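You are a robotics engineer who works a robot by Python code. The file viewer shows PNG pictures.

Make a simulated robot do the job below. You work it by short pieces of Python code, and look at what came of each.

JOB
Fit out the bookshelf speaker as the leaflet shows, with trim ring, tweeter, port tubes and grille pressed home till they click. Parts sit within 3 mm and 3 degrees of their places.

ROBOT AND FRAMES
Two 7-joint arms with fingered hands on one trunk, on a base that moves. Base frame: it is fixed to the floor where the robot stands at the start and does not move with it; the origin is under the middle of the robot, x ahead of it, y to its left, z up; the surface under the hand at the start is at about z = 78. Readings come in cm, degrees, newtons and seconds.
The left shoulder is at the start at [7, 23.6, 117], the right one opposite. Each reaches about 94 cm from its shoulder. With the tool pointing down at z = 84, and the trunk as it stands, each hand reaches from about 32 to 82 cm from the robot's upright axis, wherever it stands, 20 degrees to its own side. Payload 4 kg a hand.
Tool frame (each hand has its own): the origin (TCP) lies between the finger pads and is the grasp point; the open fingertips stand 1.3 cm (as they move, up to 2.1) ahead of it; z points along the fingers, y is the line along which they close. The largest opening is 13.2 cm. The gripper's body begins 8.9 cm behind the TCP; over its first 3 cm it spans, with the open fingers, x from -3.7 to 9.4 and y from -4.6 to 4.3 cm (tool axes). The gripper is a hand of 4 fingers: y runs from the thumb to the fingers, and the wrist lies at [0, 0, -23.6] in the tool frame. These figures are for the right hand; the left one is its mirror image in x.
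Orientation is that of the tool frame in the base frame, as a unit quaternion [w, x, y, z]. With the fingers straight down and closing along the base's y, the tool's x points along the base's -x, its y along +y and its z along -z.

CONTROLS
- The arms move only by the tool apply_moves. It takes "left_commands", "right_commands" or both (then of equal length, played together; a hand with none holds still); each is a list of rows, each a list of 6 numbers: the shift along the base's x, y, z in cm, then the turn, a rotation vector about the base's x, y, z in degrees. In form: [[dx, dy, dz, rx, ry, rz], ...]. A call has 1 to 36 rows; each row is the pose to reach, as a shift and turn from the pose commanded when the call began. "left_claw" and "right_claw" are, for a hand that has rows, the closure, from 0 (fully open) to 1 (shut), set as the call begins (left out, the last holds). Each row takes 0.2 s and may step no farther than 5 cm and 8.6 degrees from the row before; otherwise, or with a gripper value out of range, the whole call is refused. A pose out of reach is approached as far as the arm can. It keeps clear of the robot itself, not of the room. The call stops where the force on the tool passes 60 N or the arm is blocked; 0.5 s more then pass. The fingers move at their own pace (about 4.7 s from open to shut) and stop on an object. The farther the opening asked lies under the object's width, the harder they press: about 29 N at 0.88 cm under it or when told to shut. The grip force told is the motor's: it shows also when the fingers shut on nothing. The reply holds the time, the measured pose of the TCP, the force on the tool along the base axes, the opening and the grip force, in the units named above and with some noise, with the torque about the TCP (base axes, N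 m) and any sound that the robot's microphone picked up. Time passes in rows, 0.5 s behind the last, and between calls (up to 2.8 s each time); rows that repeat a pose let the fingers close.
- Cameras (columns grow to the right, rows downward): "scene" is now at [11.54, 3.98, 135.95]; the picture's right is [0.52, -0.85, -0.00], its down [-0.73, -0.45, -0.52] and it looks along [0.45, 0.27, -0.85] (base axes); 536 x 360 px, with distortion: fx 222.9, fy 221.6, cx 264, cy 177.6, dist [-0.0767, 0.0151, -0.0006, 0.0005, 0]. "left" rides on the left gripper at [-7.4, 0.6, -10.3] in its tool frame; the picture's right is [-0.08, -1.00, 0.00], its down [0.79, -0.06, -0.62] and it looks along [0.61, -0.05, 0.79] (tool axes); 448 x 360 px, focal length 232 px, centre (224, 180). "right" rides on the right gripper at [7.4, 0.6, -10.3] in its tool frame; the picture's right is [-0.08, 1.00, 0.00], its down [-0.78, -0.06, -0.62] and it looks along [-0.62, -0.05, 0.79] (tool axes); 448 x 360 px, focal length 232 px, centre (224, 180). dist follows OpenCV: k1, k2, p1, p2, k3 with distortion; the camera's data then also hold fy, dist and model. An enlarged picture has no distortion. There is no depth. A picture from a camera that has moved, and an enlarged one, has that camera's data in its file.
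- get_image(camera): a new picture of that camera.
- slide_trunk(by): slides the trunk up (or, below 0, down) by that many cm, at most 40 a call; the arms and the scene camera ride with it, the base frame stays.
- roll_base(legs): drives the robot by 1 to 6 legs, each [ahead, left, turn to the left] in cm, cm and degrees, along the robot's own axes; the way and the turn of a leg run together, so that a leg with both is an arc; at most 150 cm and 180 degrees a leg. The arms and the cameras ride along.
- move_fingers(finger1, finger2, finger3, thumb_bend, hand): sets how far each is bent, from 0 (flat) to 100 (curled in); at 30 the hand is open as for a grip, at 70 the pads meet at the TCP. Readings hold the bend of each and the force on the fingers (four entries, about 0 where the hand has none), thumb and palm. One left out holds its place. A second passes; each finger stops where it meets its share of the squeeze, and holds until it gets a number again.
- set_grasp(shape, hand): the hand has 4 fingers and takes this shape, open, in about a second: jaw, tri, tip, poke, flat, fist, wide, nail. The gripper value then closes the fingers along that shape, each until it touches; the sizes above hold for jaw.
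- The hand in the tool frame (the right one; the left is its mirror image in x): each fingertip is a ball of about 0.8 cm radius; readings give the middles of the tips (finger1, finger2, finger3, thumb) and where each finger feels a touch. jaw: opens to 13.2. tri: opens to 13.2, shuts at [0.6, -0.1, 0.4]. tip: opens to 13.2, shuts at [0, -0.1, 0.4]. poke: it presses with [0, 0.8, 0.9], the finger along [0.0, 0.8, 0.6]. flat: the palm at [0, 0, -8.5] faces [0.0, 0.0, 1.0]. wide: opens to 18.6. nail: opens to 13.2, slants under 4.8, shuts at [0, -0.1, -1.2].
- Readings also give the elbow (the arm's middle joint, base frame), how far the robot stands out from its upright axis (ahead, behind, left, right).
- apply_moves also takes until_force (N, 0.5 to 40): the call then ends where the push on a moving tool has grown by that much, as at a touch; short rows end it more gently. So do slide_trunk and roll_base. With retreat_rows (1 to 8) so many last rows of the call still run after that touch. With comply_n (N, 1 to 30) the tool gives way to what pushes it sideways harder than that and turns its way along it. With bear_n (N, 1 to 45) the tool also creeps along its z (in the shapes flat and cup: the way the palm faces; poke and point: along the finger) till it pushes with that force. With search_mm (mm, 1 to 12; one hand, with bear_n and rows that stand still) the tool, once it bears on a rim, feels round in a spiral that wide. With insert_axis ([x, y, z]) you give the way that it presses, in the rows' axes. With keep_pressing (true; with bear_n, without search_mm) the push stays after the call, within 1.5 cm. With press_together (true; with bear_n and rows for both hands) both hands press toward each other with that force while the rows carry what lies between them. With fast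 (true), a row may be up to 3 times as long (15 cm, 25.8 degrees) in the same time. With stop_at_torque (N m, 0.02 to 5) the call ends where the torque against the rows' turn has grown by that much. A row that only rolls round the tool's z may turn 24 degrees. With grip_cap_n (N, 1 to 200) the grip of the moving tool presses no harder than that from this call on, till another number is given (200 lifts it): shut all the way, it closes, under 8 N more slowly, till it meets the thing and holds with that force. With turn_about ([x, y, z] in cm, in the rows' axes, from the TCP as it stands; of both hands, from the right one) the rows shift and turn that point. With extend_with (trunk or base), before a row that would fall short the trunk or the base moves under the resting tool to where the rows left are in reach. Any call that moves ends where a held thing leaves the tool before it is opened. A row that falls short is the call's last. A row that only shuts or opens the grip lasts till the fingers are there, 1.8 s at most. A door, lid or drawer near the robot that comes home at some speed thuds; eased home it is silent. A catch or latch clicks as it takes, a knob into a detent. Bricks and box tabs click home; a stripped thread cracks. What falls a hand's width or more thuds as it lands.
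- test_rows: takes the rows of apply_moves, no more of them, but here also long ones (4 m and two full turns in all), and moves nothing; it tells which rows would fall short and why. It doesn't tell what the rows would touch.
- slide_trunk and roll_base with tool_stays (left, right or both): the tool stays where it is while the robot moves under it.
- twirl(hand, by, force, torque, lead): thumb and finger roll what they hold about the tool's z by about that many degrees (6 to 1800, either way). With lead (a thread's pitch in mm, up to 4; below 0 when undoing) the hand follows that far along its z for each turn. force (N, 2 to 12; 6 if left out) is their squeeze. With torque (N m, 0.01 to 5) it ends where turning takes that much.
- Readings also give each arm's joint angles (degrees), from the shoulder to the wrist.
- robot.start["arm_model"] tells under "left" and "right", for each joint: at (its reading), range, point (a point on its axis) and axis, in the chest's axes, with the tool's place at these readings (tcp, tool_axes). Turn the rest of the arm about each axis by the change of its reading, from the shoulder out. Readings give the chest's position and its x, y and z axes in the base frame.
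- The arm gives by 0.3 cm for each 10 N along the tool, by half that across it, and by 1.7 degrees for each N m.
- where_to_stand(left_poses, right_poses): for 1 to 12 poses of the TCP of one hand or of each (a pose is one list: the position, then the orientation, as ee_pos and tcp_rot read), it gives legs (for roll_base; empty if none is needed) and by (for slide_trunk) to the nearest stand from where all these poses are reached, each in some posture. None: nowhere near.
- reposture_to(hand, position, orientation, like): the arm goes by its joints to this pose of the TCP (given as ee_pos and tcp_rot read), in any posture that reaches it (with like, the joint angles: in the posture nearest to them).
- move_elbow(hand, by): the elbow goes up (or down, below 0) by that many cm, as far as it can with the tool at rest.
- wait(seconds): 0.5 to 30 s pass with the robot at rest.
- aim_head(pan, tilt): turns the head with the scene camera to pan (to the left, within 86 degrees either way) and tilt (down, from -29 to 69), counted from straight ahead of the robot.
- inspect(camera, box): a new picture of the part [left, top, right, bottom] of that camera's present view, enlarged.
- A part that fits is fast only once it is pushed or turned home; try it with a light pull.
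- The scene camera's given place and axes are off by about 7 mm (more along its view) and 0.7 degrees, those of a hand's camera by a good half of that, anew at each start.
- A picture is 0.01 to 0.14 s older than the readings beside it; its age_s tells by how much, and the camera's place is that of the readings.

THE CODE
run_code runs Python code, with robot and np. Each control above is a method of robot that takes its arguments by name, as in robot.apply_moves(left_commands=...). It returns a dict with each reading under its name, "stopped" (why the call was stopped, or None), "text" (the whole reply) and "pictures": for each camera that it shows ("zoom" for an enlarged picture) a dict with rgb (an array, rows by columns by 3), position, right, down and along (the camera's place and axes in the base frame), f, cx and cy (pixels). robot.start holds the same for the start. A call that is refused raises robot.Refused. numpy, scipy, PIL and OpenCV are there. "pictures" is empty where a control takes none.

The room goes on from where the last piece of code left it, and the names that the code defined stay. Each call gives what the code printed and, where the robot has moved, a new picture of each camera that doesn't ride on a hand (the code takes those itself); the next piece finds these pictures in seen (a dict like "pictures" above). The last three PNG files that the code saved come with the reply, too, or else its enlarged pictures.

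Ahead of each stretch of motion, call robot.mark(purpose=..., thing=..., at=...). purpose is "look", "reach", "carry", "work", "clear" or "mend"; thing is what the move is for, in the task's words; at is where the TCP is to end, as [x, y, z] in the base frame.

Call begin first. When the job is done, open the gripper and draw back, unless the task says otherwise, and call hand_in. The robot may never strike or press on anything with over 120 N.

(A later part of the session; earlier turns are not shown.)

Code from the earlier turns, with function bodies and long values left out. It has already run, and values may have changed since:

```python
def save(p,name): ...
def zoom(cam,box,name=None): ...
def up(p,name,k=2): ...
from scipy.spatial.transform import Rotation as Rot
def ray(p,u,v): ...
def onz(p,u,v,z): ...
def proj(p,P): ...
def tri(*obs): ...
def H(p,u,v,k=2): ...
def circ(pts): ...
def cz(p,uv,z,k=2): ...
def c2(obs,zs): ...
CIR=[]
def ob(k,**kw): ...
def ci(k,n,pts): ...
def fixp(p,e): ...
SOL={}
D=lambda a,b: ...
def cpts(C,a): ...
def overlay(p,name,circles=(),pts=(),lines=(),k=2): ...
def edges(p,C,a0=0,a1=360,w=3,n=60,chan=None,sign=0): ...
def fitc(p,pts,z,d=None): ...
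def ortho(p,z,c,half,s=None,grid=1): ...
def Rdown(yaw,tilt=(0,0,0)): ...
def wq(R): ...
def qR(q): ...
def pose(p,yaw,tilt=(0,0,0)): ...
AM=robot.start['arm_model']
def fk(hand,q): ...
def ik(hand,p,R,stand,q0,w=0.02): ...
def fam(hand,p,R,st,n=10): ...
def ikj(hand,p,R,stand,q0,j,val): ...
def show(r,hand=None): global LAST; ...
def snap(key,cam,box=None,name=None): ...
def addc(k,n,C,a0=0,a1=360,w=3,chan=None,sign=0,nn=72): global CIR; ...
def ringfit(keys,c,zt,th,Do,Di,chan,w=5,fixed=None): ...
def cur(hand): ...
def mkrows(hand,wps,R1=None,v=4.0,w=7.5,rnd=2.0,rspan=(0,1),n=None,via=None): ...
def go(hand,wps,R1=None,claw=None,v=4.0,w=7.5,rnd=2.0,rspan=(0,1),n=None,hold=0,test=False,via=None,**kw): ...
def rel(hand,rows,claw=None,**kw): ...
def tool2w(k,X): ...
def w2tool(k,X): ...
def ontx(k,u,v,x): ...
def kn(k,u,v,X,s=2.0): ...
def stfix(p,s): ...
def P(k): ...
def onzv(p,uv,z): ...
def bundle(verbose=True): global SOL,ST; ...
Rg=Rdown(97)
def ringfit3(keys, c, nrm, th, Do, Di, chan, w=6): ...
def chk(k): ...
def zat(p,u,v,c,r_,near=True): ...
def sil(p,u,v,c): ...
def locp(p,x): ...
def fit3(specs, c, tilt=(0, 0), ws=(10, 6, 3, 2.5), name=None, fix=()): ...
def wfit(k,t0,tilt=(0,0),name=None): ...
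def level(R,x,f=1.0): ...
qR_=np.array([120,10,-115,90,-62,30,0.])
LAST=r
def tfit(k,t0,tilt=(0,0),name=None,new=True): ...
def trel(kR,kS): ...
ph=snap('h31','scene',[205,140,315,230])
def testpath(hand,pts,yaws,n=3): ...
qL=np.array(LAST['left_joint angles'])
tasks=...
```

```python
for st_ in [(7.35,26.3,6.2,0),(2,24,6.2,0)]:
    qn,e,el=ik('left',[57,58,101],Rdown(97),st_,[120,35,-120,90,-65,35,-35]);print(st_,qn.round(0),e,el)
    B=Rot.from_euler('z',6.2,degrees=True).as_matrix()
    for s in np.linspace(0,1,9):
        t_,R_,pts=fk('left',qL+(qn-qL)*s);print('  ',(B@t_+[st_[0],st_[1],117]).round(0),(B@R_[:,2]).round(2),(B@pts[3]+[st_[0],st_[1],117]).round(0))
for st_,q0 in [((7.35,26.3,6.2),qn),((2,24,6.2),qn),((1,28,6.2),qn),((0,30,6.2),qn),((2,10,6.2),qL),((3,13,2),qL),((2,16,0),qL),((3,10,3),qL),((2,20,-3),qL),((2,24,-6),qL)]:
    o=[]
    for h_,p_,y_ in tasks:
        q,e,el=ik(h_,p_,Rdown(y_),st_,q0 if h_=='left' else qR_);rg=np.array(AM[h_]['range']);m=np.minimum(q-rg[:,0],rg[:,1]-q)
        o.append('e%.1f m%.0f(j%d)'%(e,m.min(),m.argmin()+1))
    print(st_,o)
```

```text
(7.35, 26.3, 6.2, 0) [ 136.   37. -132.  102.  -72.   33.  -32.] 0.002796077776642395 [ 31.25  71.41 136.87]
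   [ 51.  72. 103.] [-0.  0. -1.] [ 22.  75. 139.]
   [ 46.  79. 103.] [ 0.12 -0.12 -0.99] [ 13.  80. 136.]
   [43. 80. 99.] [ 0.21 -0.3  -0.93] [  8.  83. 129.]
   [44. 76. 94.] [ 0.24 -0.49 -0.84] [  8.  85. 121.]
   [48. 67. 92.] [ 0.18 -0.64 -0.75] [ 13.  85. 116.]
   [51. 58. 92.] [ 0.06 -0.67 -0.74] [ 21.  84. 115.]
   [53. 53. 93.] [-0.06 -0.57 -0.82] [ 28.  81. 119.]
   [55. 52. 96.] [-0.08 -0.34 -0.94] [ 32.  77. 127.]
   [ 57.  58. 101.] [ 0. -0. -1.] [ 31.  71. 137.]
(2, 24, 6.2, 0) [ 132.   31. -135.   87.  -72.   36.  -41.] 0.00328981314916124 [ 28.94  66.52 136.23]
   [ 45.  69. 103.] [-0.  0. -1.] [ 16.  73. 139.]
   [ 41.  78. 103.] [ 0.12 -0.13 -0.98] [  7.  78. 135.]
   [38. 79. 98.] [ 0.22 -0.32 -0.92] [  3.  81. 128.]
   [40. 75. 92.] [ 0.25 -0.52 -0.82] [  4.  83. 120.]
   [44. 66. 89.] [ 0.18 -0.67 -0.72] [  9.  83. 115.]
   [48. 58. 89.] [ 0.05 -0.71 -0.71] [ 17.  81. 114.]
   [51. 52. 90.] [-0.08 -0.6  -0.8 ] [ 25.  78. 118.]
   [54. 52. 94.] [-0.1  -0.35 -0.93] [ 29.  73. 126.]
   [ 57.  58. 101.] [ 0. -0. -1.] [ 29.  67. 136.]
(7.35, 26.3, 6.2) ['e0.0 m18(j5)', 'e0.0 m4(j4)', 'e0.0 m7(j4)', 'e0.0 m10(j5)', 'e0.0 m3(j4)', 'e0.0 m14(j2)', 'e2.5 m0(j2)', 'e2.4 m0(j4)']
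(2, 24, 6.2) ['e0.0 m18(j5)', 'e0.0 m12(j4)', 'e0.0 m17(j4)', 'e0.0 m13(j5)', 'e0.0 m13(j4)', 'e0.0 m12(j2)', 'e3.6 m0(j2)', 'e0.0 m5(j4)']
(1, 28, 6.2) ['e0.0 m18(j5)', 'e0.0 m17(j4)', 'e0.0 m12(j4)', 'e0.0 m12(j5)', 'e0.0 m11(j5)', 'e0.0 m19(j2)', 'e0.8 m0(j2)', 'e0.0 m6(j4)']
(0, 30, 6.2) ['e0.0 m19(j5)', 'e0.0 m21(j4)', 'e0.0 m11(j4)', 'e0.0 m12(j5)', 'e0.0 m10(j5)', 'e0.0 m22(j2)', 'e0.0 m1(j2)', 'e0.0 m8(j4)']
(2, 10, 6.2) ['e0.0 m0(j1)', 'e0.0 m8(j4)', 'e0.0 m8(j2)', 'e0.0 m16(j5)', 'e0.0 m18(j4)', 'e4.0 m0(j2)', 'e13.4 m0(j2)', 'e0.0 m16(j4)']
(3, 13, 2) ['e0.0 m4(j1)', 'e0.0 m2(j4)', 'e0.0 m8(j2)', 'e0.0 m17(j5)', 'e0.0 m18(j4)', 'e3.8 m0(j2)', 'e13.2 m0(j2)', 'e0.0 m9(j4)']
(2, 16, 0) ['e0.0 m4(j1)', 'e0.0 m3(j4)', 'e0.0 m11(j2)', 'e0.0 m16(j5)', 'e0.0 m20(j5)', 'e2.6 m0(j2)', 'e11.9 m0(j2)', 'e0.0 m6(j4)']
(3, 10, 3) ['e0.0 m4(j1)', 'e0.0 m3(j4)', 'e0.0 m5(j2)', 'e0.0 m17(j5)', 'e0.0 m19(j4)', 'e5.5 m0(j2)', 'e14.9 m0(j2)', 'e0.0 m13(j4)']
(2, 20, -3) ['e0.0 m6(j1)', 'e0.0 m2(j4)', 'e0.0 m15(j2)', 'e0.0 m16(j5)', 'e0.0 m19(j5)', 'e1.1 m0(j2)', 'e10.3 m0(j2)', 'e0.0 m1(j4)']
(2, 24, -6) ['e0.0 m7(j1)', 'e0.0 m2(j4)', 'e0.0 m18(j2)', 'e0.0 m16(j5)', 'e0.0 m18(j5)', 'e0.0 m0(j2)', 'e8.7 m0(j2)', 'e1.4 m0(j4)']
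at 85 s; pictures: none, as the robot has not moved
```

```python
from scipy.optimize import minimize
def margin(hand,p,R,st,q0):
    q,e,_=ik(hand,p,R,st,q0)
    if e>.1: return -e
    rg=np.array(AM[hand]['range']);return float(np.minimum(q-rg[:,0],rg[:,1]-q).min())
res_=[]
qa=np.array([-60,142,40,98,-55,18,-30.]);qb=np.array([-45,140,58,135,-62,22,5.])
for x_ in [1,3,5]:
  for y_ in [4,8,12]:
    for hd in [2,6.2]:
        st_=(x_,y_,hd,0)
        m=[margin('left',[58.6,53.6,81.3],Rdown(97),st_,qa),margin('left',[37.9,36.1,94],Rdown(97),st_,qb),margin('right',[34.2,29.8,94],Rdown(97),st_,qR_),margin('right',[43.2,31,94],Rdown(97),st_,qR_)]
        print(st_,np.round(m,1))
for st_ in [(2,10,5,-6),(2,12,6.2,-8),(2,16,6.2,-10),(2,12,4,-4)]:
    print(st_,np.round([margin('left',[58.6,53.6,81.3],Rdown(97),st_,qa),margin('left',[58.6,53.6,99],Rdown(97),st_,qa),margin('left',[37.9,36.1,94],Rdown(97),st_,qb),margin('left',[37.9,36.1,99],Rdown(97),st_,qb),margin('right',[34.2,29.8,94],Rdown(97),st_,qR_),margin('right',[34.2,29.8,103],Rdown(97),st_,qR_)],1))
```

```text
(1, 4, 2, 0) [ 1.8  8.5 -2.3 -3.3]
(1, 4, 6.2, 0) [-0.4 11.7 -0.5 -1.4]
(1, 8, 2, 0) [ 2.2  6.8  0.3 -0.6]
(1, 8, 6.2, 0) [-0.4 10.2  4.5  2.4]
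(1, 12, 2, 0) [1.9 6.2 6.7 4.5]
(1, 12, 6.2, 0) [-0.8  6.6 10.7  9.5]
(3, 4, 2, 0) [ 4.6  4.7 -2.4 -3.1]
(3, 4, 6.2, 0) [ 0.2  7.8 -0.7 -1.3]
(3, 8, 2, 0) [ 4.8  2.9  0.  -0.4]
(3, 8, 6.2, 0) [0.5 6.2 4.  2.8]
(3, 12, 2, 0) [4.3 2.3 6.2 4.9]
(3, 12, 6.2, 0) [ 0.2  5.7 10.1  9.7]
(5, 4, 2, 0) [ 7.5  0.9 -2.7 -3. ]
(5, 4, 6.2, 0) [ 2.8  4.  -1.  -1.2]
(5, 8, 2, 0) [ 7.4 -0.3  0.  -0.3]
(5, 8, 6.2, 0) [2.9 2.3 3.3 3. ]
(5, 12, 2, 0) [ 6.7 -0.5  5.6  5.1]
(5, 12, 6.2, 0) [2.4 1.8 9.3 9.7]
(2, 10, 5, -6) [ 3.3  0.   8.3  9.2  8.2 10.3]
(2, 12, 6.2, -8) [ 0.9 -0.9  7.3  6.  13.2 14.9]
(2, 16, 6.2, -10) [ 0.  -1.9  3.   1.8 20.2 20.9]
(2, 12, 4, -4) [ 3.9  0.   6.6  8.9  9.8 12.5]
at 85 s; pictures: none, as the robot has not moved
```

```python
robot.mark(purpose='clear',thing='trim ring',at=[48,13,102])
p,_=cur('right');r=go('right',[p+[0,0,6],[48,13,102]],Rdown(97),rnd=1.8,rspan=(.15,1))
robot.mark(purpose='reach',thing='tweeter',at=[58.6,53.6,81.3])
r=show(robot.roll_base(legs=[[-5.7,-14.8,-2.2]]),'left')
testpath('left',[[57,55,97],[58.6,53.6,90],[58.6,53.6,81.2],[58.6,53.6,90],[54,52,99],[37.9,36.1,99],[37.9,36.1,93.5]],[97]*7)
snap('cab32','scene',[160,90,340,220],'a.png');snap('tw32','scene',[215,85,275,130],'b.png');print(LAST['right_ee_pos'])
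```

```text
time: 88.6
right_ee_pos: [47.91, 12.92, 101.95]
right_tcp_rot: [-0.001, 0.75, -0.662, 0.003]
right_ft_force: [0.3, -0.2, 0.4]
right_wrist_torque: [0.01, -0.02, 0.01]
right_gripper_width: 11.2
right_grip_force: 0.1
right_shape: wide
right_bend: [36.0, 36.0, 37.0, 36.0]
right_finger forces: [0.1, 0.0, 0.0, 0.1, 0.0, 0.0]
right_fingertips: [[2.35, 6.38, 0.59], [0.01, 6.41, 0.47], [-2.34, 6.31, 0.64], [0.05, -6.52, 0.42]]
right_joint angles: [140.0, 40.2, -115.3, 132.2, -71.6, 32.9, -2.1]
right_elbow: [38.21, -14.75, 138.1]
right joints allow a turn about the tool's z of: [170.0, -170.0]
robot x, y, heading: [7.37, 25.89, 6.2]
chest position: [7.6, 26.2, 117.17]
time: 90.6
left_ee_pos: [48.76, 54.5, 102.89]
left_tcp_rot: [0.002, 0.735, -0.678, -0.002]
left_ft_force: [0.1, 0.4, 0.1]
left_wrist_torque: [0.0, -0.03, 0.02]
left_gripper_width: 1.01
left_grip_force: 0.2
left_shape: fingers
left_bend: [80.0, 57.0, 0.0, 67.0]
left_finger forces: [0.0, 0.0, 0.1, 0.1, 0.0, 0.1]
left_fingertips: [[-2.32, -1.31, -0.52], [-0.06, 2.88, 0.5], [2.29, 10.31, -1.3], [0.0, -1.6, 0.51]]
left_joint angles: [-23.9, 134.3, 22.9, 104.5, -70.4, 36.0, -49.9]
left_elbow: [19.48, 59.34, 139.16]
robot x, y, heading: [3.03, 10.46, 4.2]
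chest position: [3.29, 10.7, 117.11]
left every row is in reach
[43.04, -4.22, 101.97]
at 91 s; pictures: scene, a.png, b.png
```

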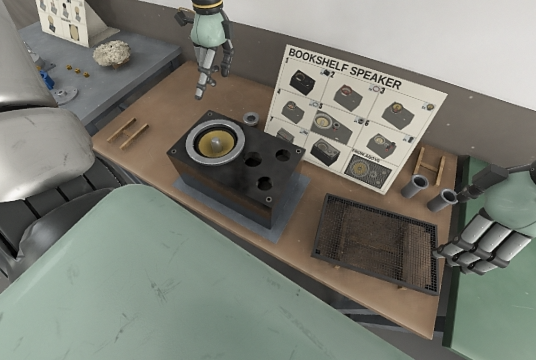

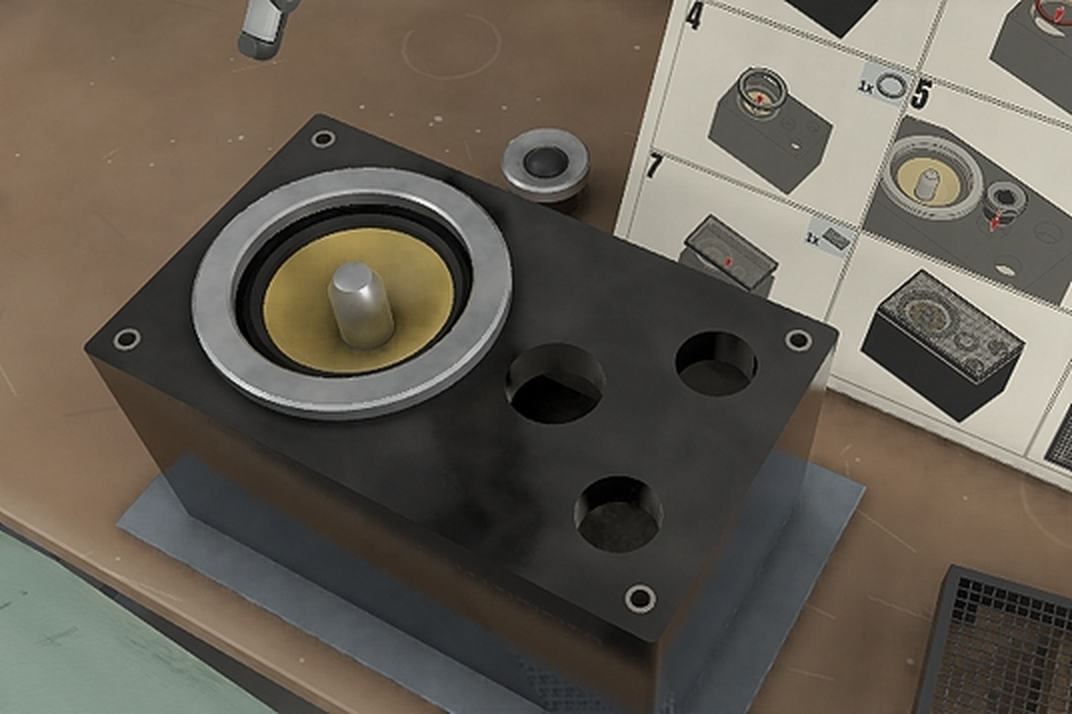

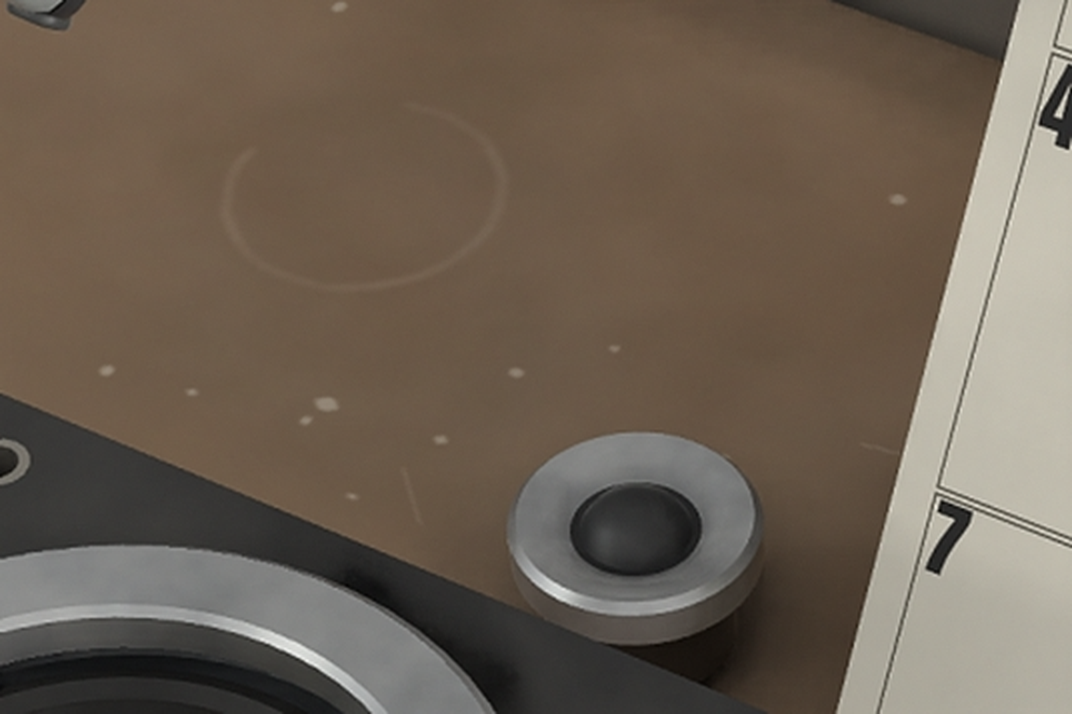

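```python
tw_top=[(516,525),(545,465),(640,432),(725,462),(755,520),(720,580),(635,602),(550,580)]
for z in [81,81.5,82]: print(z,cz(P('tw32'),tw_top,z),cz(P('cab21'),[(504,62),(517,36),(546,27),(577,38),(591,66),(577,90),(547,99),(517,88)],z))
print('leaflet bottom left',onz(*H(P('R1'),646,236),78.4),onz(*H(P('L20'),489,392),78.4),'top left',onz(*H(P('lf'),233,89),103.8))
r=robot.set_grasp(shape='jaw',hand='left');LAST=r
r=go('left',[[57,55,97],[58.4,53.9,88.5]],Rg,claw=1-7.3/13.2,v=3)
snap('L33','left',None,'a.png');snap('tw33','scene',[205,55,310,135],'b.png');snap('L33z','left',[160,10,310,130],'c.png');
```

```text
81 [58.68 54.06  5.48  0.04] [58.53 53.93  5.78  0.06]
81.5 [58.28 53.71  5.43  0.04] [58.17 53.72  5.73  0.06]
82 [57.88 53.35  5.38  0.04] [57.81 53.52  5.67  0.06]
leaflet bottom left [53.67 45.97 78.4 ] [53.68 45.74 78.4 ] top left [ 69.84  48.76 103.8 ]
time: 94.6
left_ee_pos: [58.21, 54.2, 88.46]
left_tcp_rot: [-0.001, 0.748, -0.663, 0.0]
left_ft_force: [0.7, 0.0, -0.3]
left_wrist_torque: [0.02, 0.0, 0.04]
left_gripper_width: 7.2
left_grip_force: 0.1
left_shape: jaw
left_bend: [48.0, 48.0, 48.0, 48.0]
left_finger forces: [0.0, 0.0, 0.0, 0.0, 0.1, 0.0]
left_fingertips: [[-2.25, 4.41, 0.49], [-0.03, 4.35, 0.44], [2.31, 4.35, 0.43], [0.03, -4.55, 0.4]]
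left_joint angles: [-53.7, 140.2, 29.7, 87.2, -56.1, 28.5, -45.4]
left_elbow: [30.76, 57.19, 131.53]
left joints allow a turn about the tool's z of: [130.0, -220.0]
robot x, y, heading: [3.03, 10.47, 4.2]
chest position: [3.37, 10.8, 117.05]
at 95 s; pictures: scene, a.png, b.png, c.png
```

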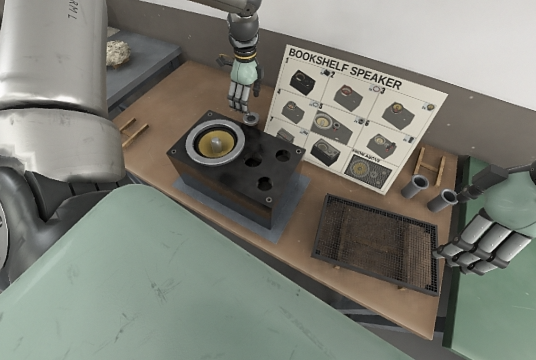

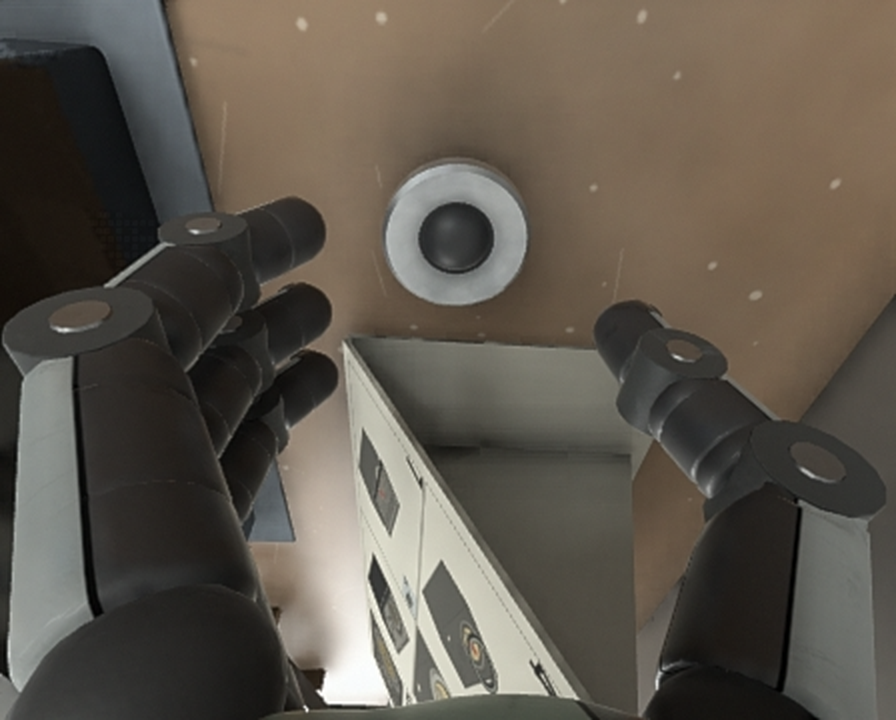

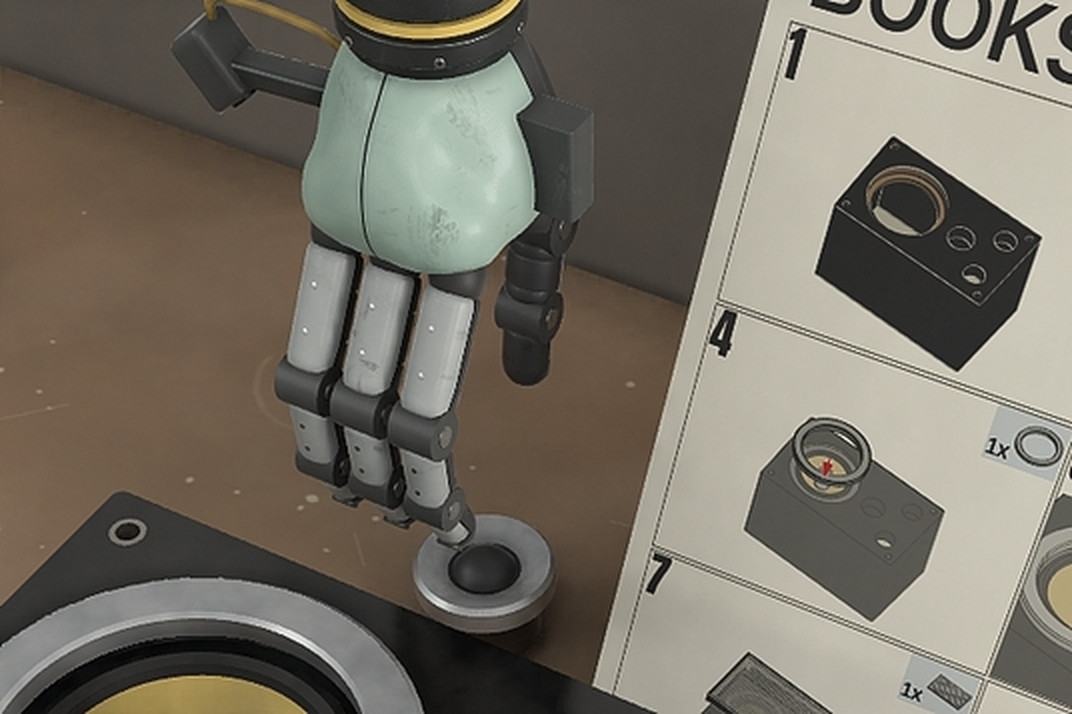

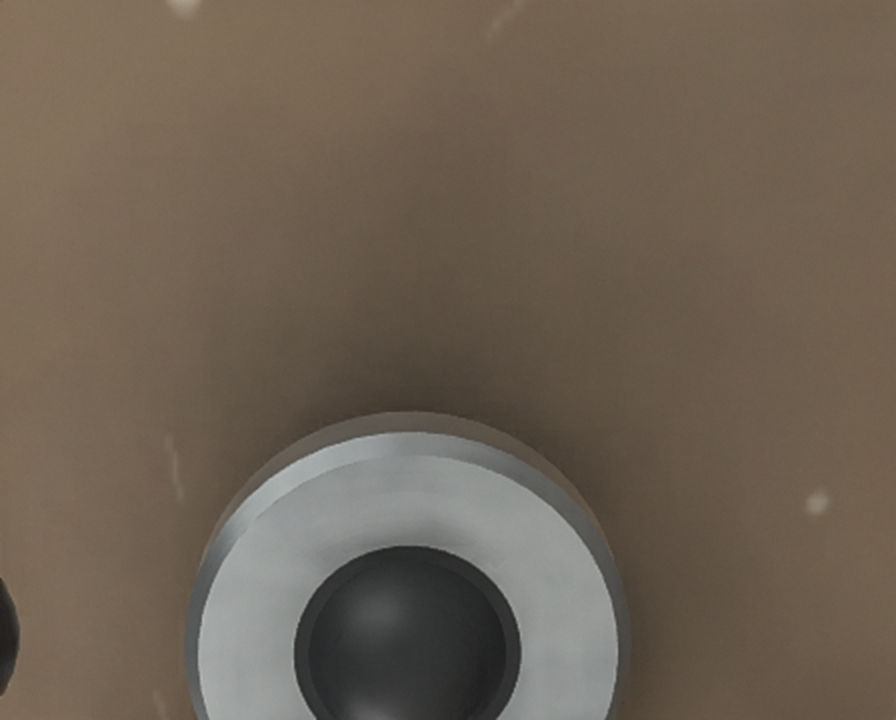

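```python
lt=[(198,655),(230,550),(310,477),(410,454),(510,476),(590,552),(618,655),(606,715),(207,715)]
for z in [81.2,81.5,81.8,82.1]: print(z,cz(P('tw32'),tw_top,z),cz(P('L33z'),lt,z))
TW=cz(P('L33z'),lt,81.7)
print('side',zat(P('tw32'),630,615,cz(P('tw32'),tw_top,81.7),2.92),zat(P('tw32'),635,644,cz(P('tw32'),tw_top,81.7),2.92),zat(P('L33z'),410,432,TW,2.92),zat(P('L33z'),410,411,TW,2.92))
print(cz(P('L33z'),[(294,655),(330,577),(410,546),(485,575),(521,655),(500,715),(315,715)],81.7))
```

```text
81.2 [58.52 53.92  5.46  0.04] [58.18 53.31  5.55  0.01]
81.5 [58.28 53.71  5.43  0.04] [58.15 53.44  5.45  0.01]
81.8 [58.04 53.49  5.4   0.04] [58.12 53.57  5.36  0.01]
82.1 [57.8  53.28  5.37  0.04] [58.09 53.7   5.26  0.01]
side 81.57 80.68 81.65 80.75
[58.1  53.69  2.89  0.01]
at 95 s; pictures: none, as the robot has not moved
```

```python
tg=np.array([58.12,53.55,81.65])-Rg.apply([0,-.05,0])
r=go('left',[tg+[0,0,4],tg],Rg,v=1.6,rnd=1,until_force=5)
snap('L34','left',None,'a.png')
d=tg-cur('left')[0];print(d)
p=snap('L34z','left',[150,90,320,226]);c_=fitc(p,edges(p,np.array([58.12,53.55,81.7,2.89]),0,360,12,60,None,1),81.7);print(c_[0],len(c_[1]))
if not r['stopped'] and np.linalg.norm(c_[0][:2]-[58.12,53.55])<.4 and len(c_[1])>30:
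    r=rel('left',[d*.6,d,d,d,d,d],claw=1-4.6/13.2,grip_cap_n=16)
    snap('L35','left',[120,70,350,255],'b.png')
```

```text
time: 97.8
left_ee_pos: [58.16, 53.43, 81.65]
left_tcp_rot: [-0.001, 0.748, -0.663, 0.0]
left_ft_force: [-0.4, 0.4, 0.7]
left_wrist_torque: [0.03, -0.01, 0.01]
left_gripper_width: 7.2
left_grip_force: 0.0
left_shape: jaw
left_bend: [48.0, 48.0, 48.0, 48.0]
left_finger forces: [0.1, 0.1, 0.0, 0.0, 0.1, 0.1]
left_fingertips: [[-2.25, 4.41, 0.49], [-0.03, 4.35, 0.44], [2.31, 4.35, 0.43], [0.03, -4.55, 0.4]]
left_joint angles: [-62.4, 140.1, 31.3, 86.1, -51.0, 23.1, -43.5]
left_elbow: [32.62, 57.35, 127.71]
left joints allow a turn about the tool's z of: [130.0, -220.0]
robot x, y, heading: [3.03, 10.47, 4.2]
chest position: [3.39, 10.74, 117.18]
[-0.09  0.11  0.  ]
[58.   53.7  81.7   2.85] 60
time: 100.1
left_ee_pos: [58.05, 53.4, 81.69]
left_tcp_rot: [0.0, 0.748, -0.663, 0.0]
left_ft_force: [0.6, -0.7, 0.2]
left_mean force: [0.18, 0.06, 0.57]
left_wrist_torque: [-0.02, 0.0, -0.01]
left_gripper_width: 4.81
left_grip_force: 6.4
left_shape: jaw
left_bend: [57.0, 53.0, 58.0, 55.0]
left_finger forces: [1.5, 4.9, 0.8, 0.0, 7.0, 0.0]
left_fingertips: [[-2.27, 2.93, 0.52], [0.01, 3.61, 0.58], [2.28, 2.81, 0.43], [-0.01, -3.4, 0.38]]
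left_touch: [[-1.9, 2.34, 0.53], [0.01, 2.97, 0.45], [1.81, 2.29, 0.55], [-0.02, -2.68, 0.4]]
left_joint angles: [-62.3, 139.9, 31.2, 86.2, -51.1, 23.2, -43.5]
left_elbow: [32.62, 57.35, 127.71]
left joints allow a turn about the tool's z of: [130.0, -220.0]
robot x, y, heading: [3.03, 10.47, 4.2]
chest position: [3.39, 10.72, 117.18]
at 100 s; pictures: scene, a.png, b.png
```

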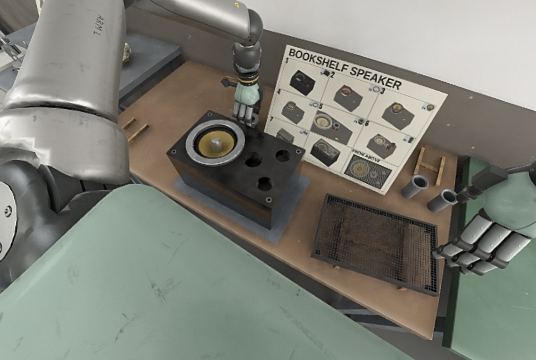

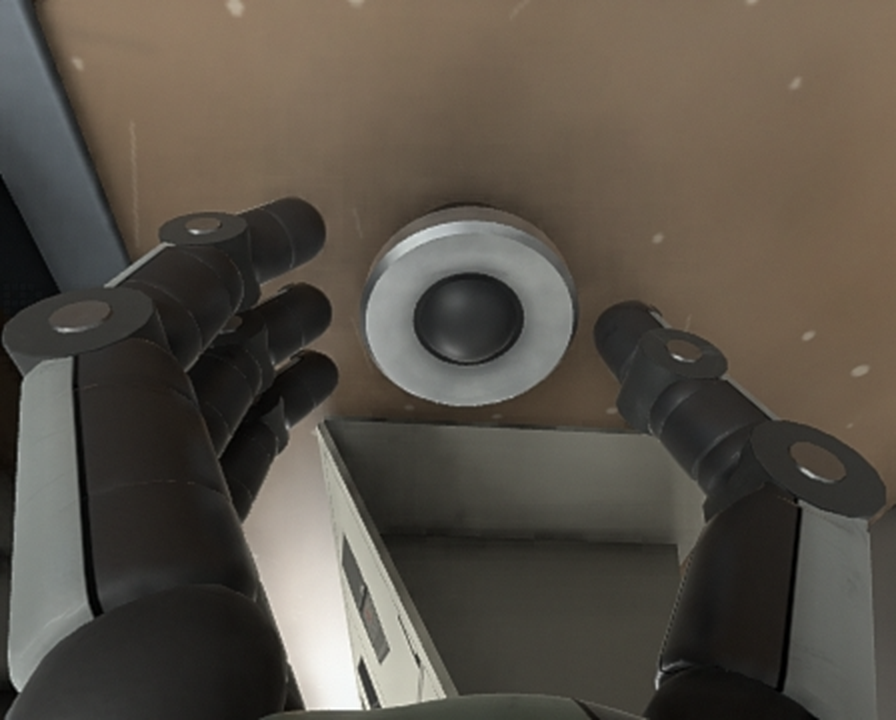

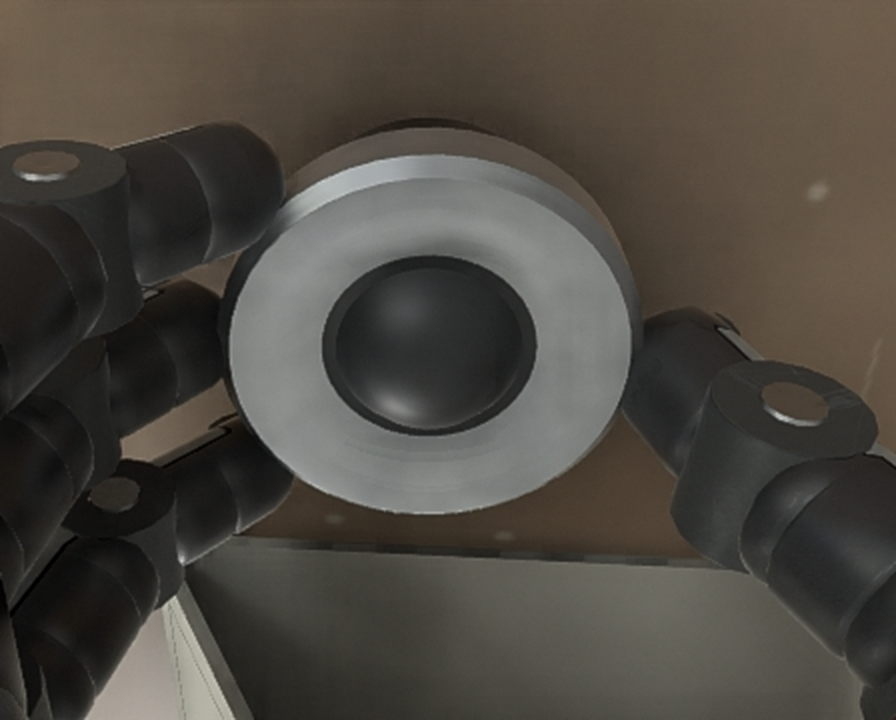

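```python
def twfit(k,t0,tilt=(0,0),name=None,new=True):
    if new: snap(k,'left',[120,70,350,255])
    x=fit3([(k,0,2.86,0,360,None,1),(k,0,5.38,150,390,None,-1),(k,-.22,5.85,50,140,None,-1)],tool2w(k,t0),tilt,name=name,ws=(8,4,2,2));t=w2tool(k,x[:3]);print('in tool',t);return x,t
x,t=twfit('L35',[0,.15,-.05],new=False,name=['c.png'])
HT=np.array([37.9,36.13,93.3])
robot.mark(purpose='carry',thing='tweeter',at=[37.9,36.13,94.6])
p,_=cur('left');tg=HT+[0,0,4.7]-Rg.apply(t)
r=go('left',[p+[0,0,7],[p[0]-4,p[1],100.5],[tg[0],tg[1],100.5],tg],Rg,claw=1-4.3/13.2,grip_cap_n=14,v=3.2,rnd=1.6)
x,t=twfit('L36',t,name=['a.png']);snap('h36','scene',[215,115,300,185],'b.png');
```

```text
fit [57.8  53.43 81.83] tilt [-0.1  -0.85] res 0.011 101
in tool [-0.06  0.25 -0.14]
time: 104.4
left_ee_pos: [38.13, 36.09, 97.85]
left_tcp_rot: [-0.001, 0.748, -0.663, 0.0]
left_ft_force: [0.2, 0.9, -2.1]
left_wrist_torque: [-0.01, 0.0, 0.03]
left_gripper_width: 4.7
left_grip_force: 13.6
left_shape: jaw
left_bend: [58.0, 53.0, 58.0, 55.0]
left_finger forces: [3.7, 7.9, 2.3, 0.1, 13.7, 0.0]
left_fingertips: [[-2.27, 2.93, 0.52], [0.0, 3.63, 0.47], [2.3, 2.74, 0.5], [-0.04, -3.4, 0.21]]
left_touch: [[-1.86, 2.4, 0.42], [-0.04, 3.05, 0.47], [1.75, 2.28, 0.52], [0.02, -2.77, 0.37]]
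left_joint angles: [-31.0, 134.1, 46.5, 139.5, -63.8, 27.1, -2.2]
left_elbow: [21.98, 58.7, 138.21]
left joints allow a turn about the tool's z of: [170.0, -170.0]
robot x, y, heading: [3.03, 10.47, 4.2]
chest position: [3.26, 10.68, 117.2]
fit [38.   36.17 97.83] tilt [-1.5   5.28] res 0.012 108
in tool [-0.1   0.12  0.02]
at 104 s; pictures: scene, c.png, a.png, b.png
```

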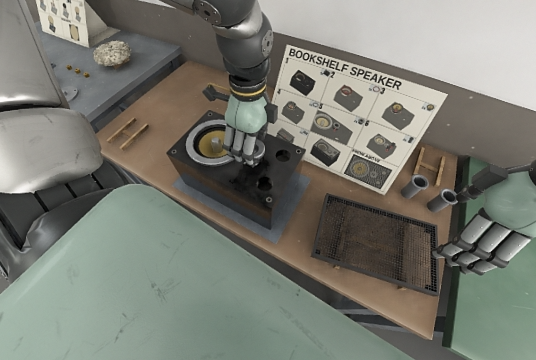

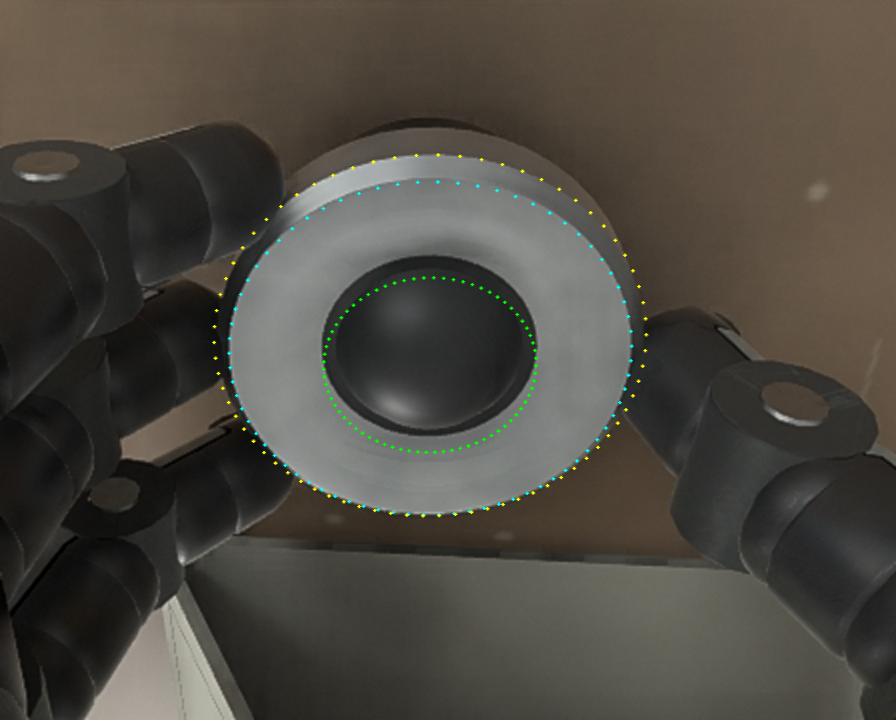

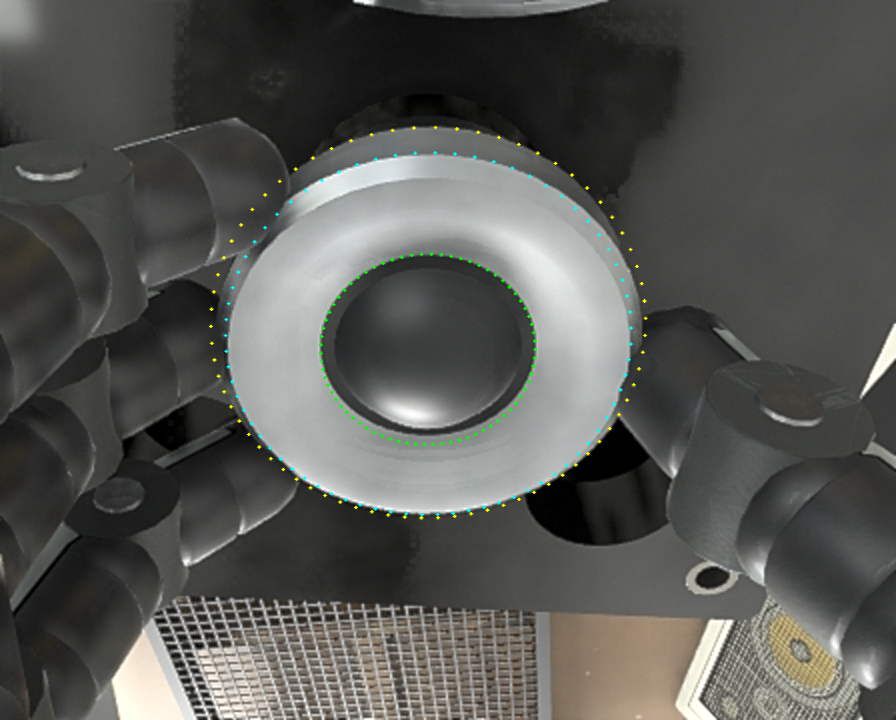

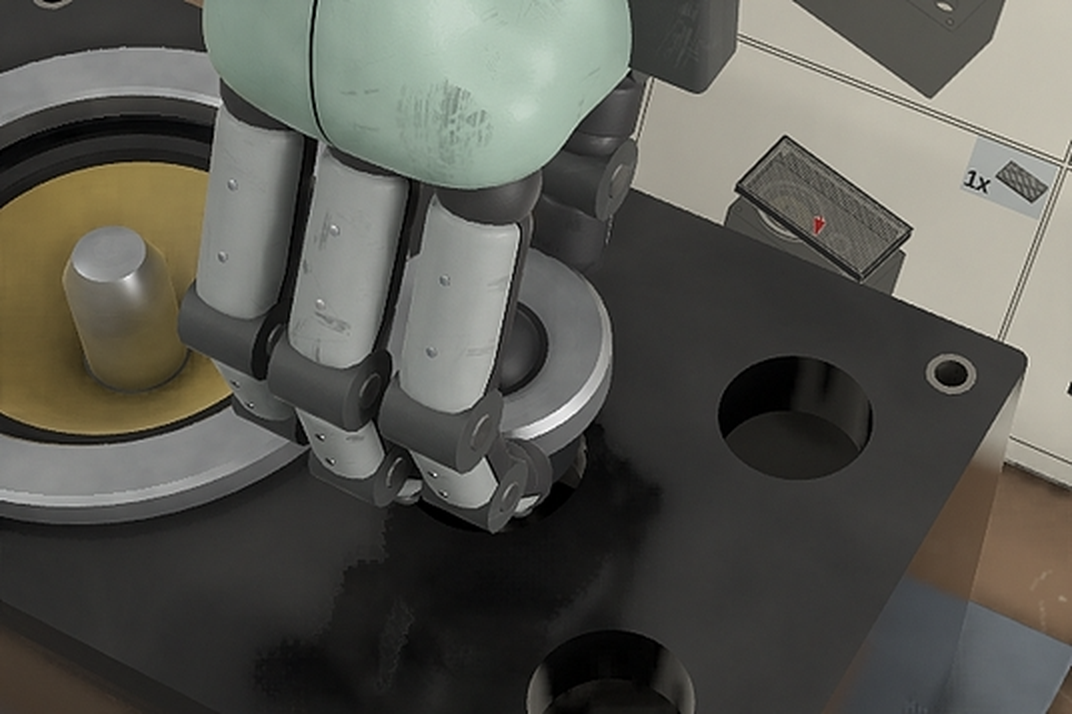

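```python
t=np.array([-.06,.27,-.14]);c_=tool2w('L36',t);print('tweeter',c_)
print('socket L',onz(*H(P('L36'),712,577),93.3),'scene',onz(*H(P('h36'),950,373),93.3),SOL['cFR'])
e_=[onz(*H(P('L36'),u,v),93.3) for u,v in [(330,133),(370,105),(425,94),(480,104),(525,138)]];print([np.linalg.norm(q_[:2]-c_[:2]).round(2) for q_ in e_])
print('scene flange',fitc(P('h36'),(np.array([(520,250),(565,272),(597,315),(600,350),(580,392),(540,420),(505,430)])+.5)/2-.5,c_[2],d=5.38)[0])
overlay(P('L36'),'a.png',circles=[[c_[0],c_[1],93.3,4.54]]);overlay(P('h36'),'b.png',circles=[[37.9,36.15,93.3,4.54],[37.9,36.15,c_[2],5.38]])
```

```text
tweeter [37.85 36.12 97.99]
socket L [46.61 28.43 93.3 ] scene [46.48 28.73 93.3 ] [46.43 28.68 93.32]
[np.float64(1.95), np.float64(1.97), np.float64(2.02), np.float64(2.14), np.float64(2.25)]
scene flange [37.65 36.05 97.99  5.38]
at 104 s; pictures: a.png, b.png
```

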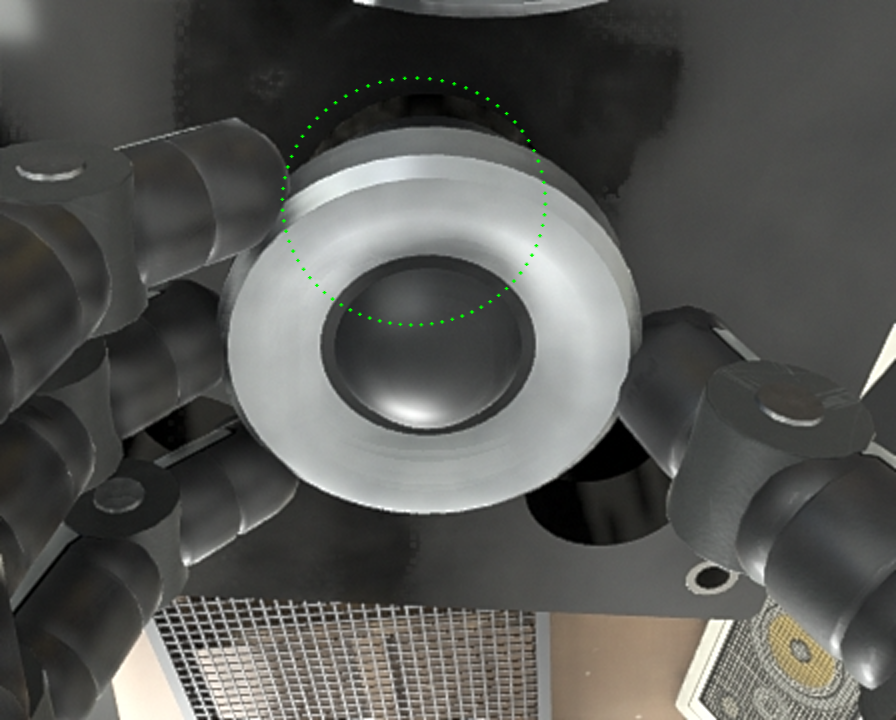

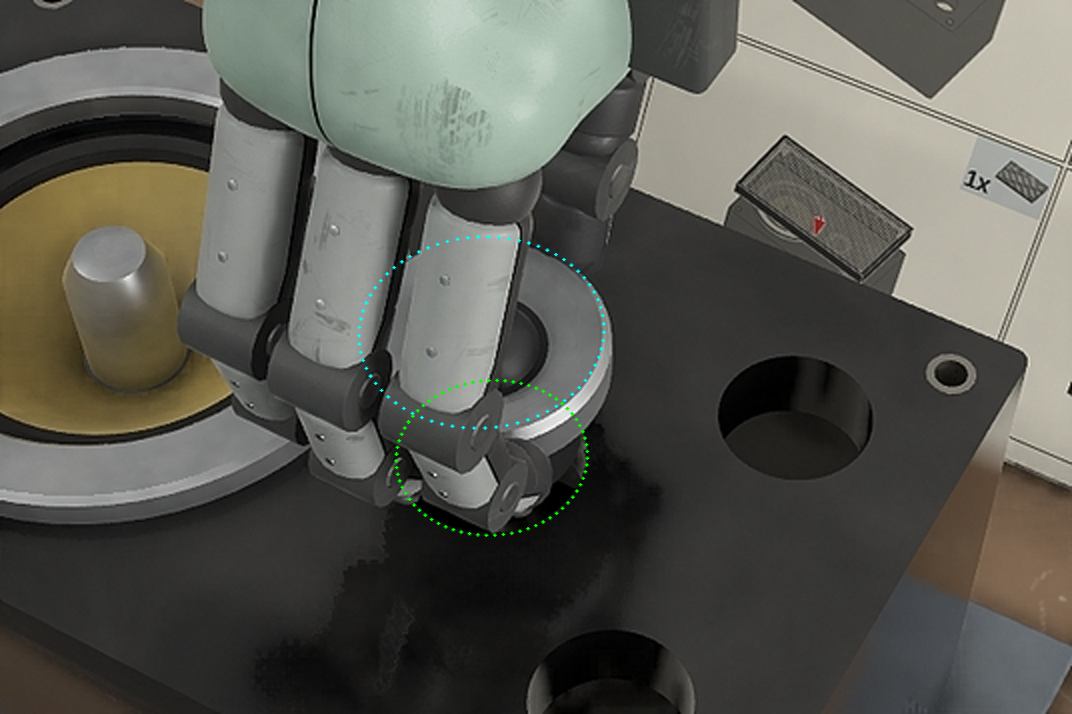

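```python
r=rel('left',[[.1,-.03,-.25]]+[[.15,-.05,-z] for z in(.55,.85,1.15,1.5,1.9,2.3,2.7,3.0,3.25,3.45)],until_force=5)
snap('L37','left',[120,70,350,255],'a.png');snap('h37','scene',[215,120,300,190],'b.png');
```

```text
time: 107.2
left_ee_pos: [38.3, 36.05, 94.79]
left_tcp_rot: [0.001, 0.748, -0.663, -0.002]
left_ft_force: [-0.2, 0.8, 0.0]
left_wrist_torque: [0.01, 0.04, 0.03]
left_gripper_width: 4.77
left_grip_force: 14.4
left_shape: jaw
left_bend: [58.0, 53.0, 59.0, 55.0]
left_finger forces: [3.3, 9.3, 2.7, 0.1, 12.9, 0.1]
left_fingertips: [[-2.27, 2.93, 0.52], [0.0, 3.63, 0.47], [2.32, 2.67, 0.41], [-0.04, -3.4, 0.21]]
left_touch: [[-1.91, 2.42, 0.45], [0.07, 3.07, 0.65], [1.81, 2.26, 0.42], [-0.01, -2.7, 0.42]]
left_joint angles: [-35.3, 135.0, 44.4, 139.7, -61.4, 21.5, -1.7]
left_elbow: [23.77, 58.64, 137.15]
left joints allow a turn about the tool's z of: [170.0, -170.0]
robot x, y, heading: [3.03, 10.47, 4.2]
chest position: [3.24, 10.68, 117.2]
stopped in row 11 (left hand): the force on the tool changed by as much as was asked; the commanded pose now lies on the row's line, as far along as the tool got
at 107 s; pictures: scene, a.png, b.png
```

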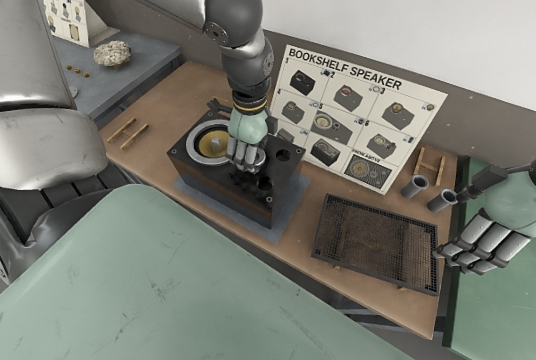

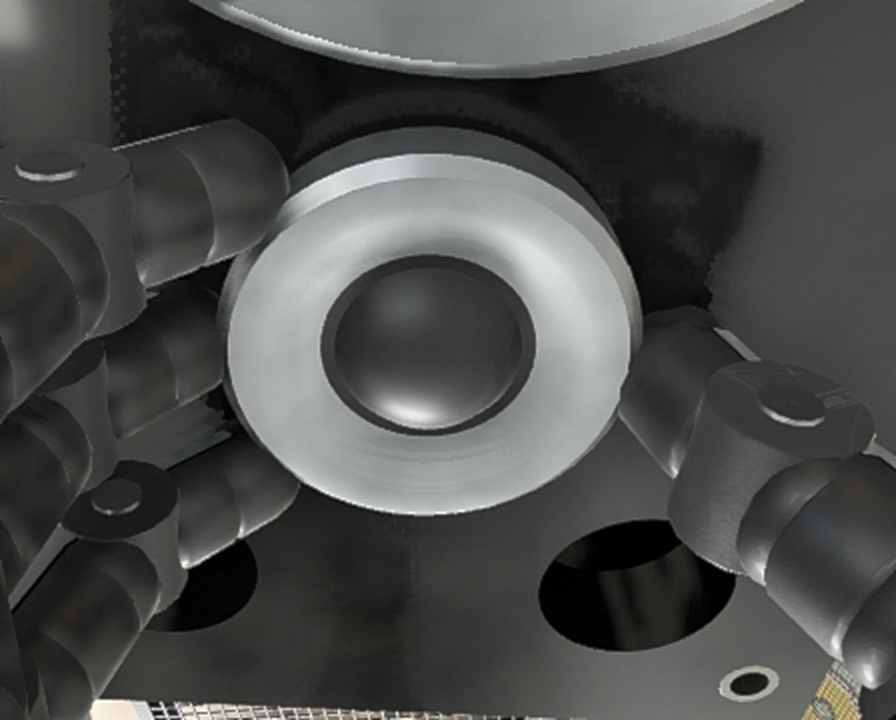

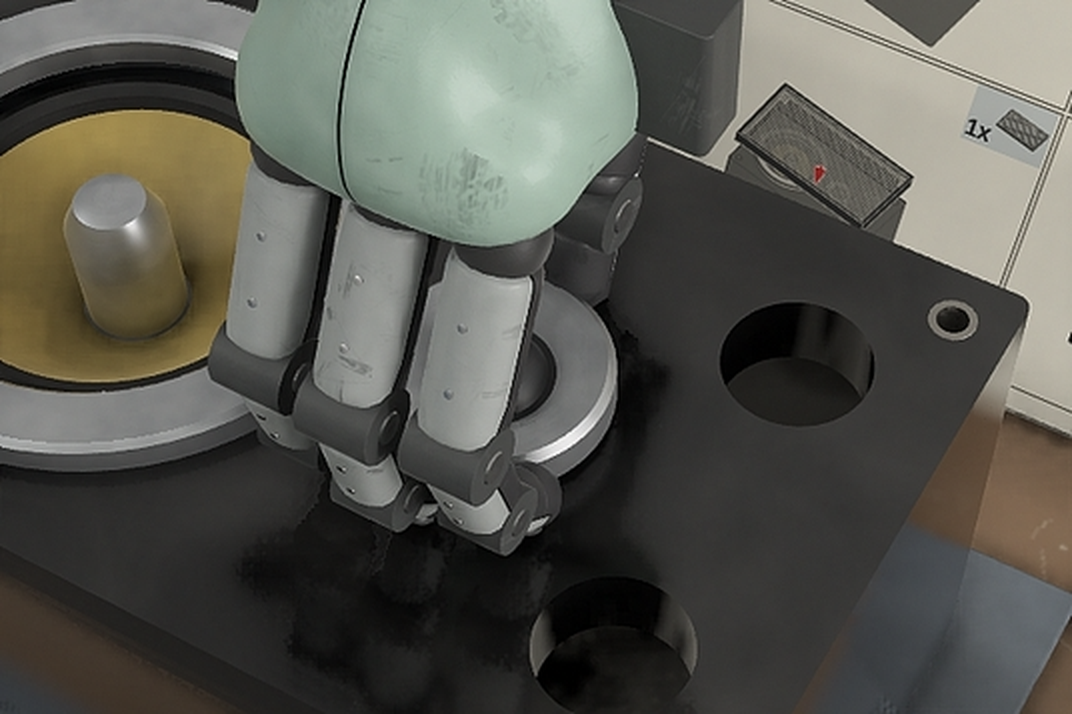

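```python
robot.mark(purpose='work',thing='tweeter',at=[38.0,36.1,95.7])
r=rel('left',[[0,0,0],[0,0,0],[0,0,0],[0,0,.3],[-.1,0,1.0],[-.2,0,1.6],[-.25,0,1.9]],claw=1-6.2/13.2)
r=rel('left',[[0,0,0]],claw=1-2.6/13.2)
snap('L38','left',[120,70,350,255],'a.png');snap('h38','scene',[215,120,300,190],'b.png');
```

```text
time: 110.1
left_ee_pos: [38.01, 35.98, 96.71]
left_tcp_rot: [-0.001, 0.748, -0.664, -0.001]
left_ft_force: [0.2, -0.4, 0.2]
left_wrist_torque: [0.01, 0.0, 0.02]
left_gripper_width: 6.16
left_grip_force: 0.1
left_shape: jaw
left_bend: [51.0, 51.0, 51.0, 51.0]
left_finger forces: [0.0, 0.1, 0.0, 0.0, 0.1, 0.1]
left_fingertips: [[-2.28, 3.88, 0.51], [-0.04, 3.93, 0.56], [2.29, 3.9, 0.51], [0.05, -3.98, 0.34]]
left_joint angles: [-32.1, 134.7, 45.5, 140.2, -62.4, 25.0, -1.3]
left_elbow: [22.39, 58.62, 138.17]
left joints allow a turn about the tool's z of: [170.0, -170.0]
robot x, y, heading: [3.03, 10.47, 4.2]
chest position: [3.23, 10.68, 117.2]
time: 111.9
left_ee_pos: [38.01, 35.96, 96.69]
left_tcp_rot: [-0.001, 0.748, -0.664, -0.001]
left_ft_force: [-0.2, 0.0, 0.1]
left_mean force: [0.12, 0.01, 0.07]
left_wrist_torque: [-0.02, -0.03, -0.01]
left_gripper_width: 2.57
left_grip_force: 0.0
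left_shape: jaw
left_bend: [62.0, 62.0, 62.0, 63.0]
left_finger forces: [0.0, 0.0, 0.0, 0.0, 0.0, 0.1]
left_fingertips: [[-2.29, 2.16, 0.52], [0.0, 2.1, 0.52], [2.32, 2.1, 0.51], [0.04, -2.24, 0.43]]
left_joint angles: [-32.1, 134.7, 45.5, 140.2, -62.4, 25.0, -1.3]
left_elbow: [22.58, 58.91, 138.33]
left joints allow a turn about the tool's z of: [170.0, -170.0]
robot x, y, heading: [3.03, 10.47, 4.2]
chest position: [3.24, 10.67, 117.2]
at 112 s; pictures: scene, a.png, b.png
```

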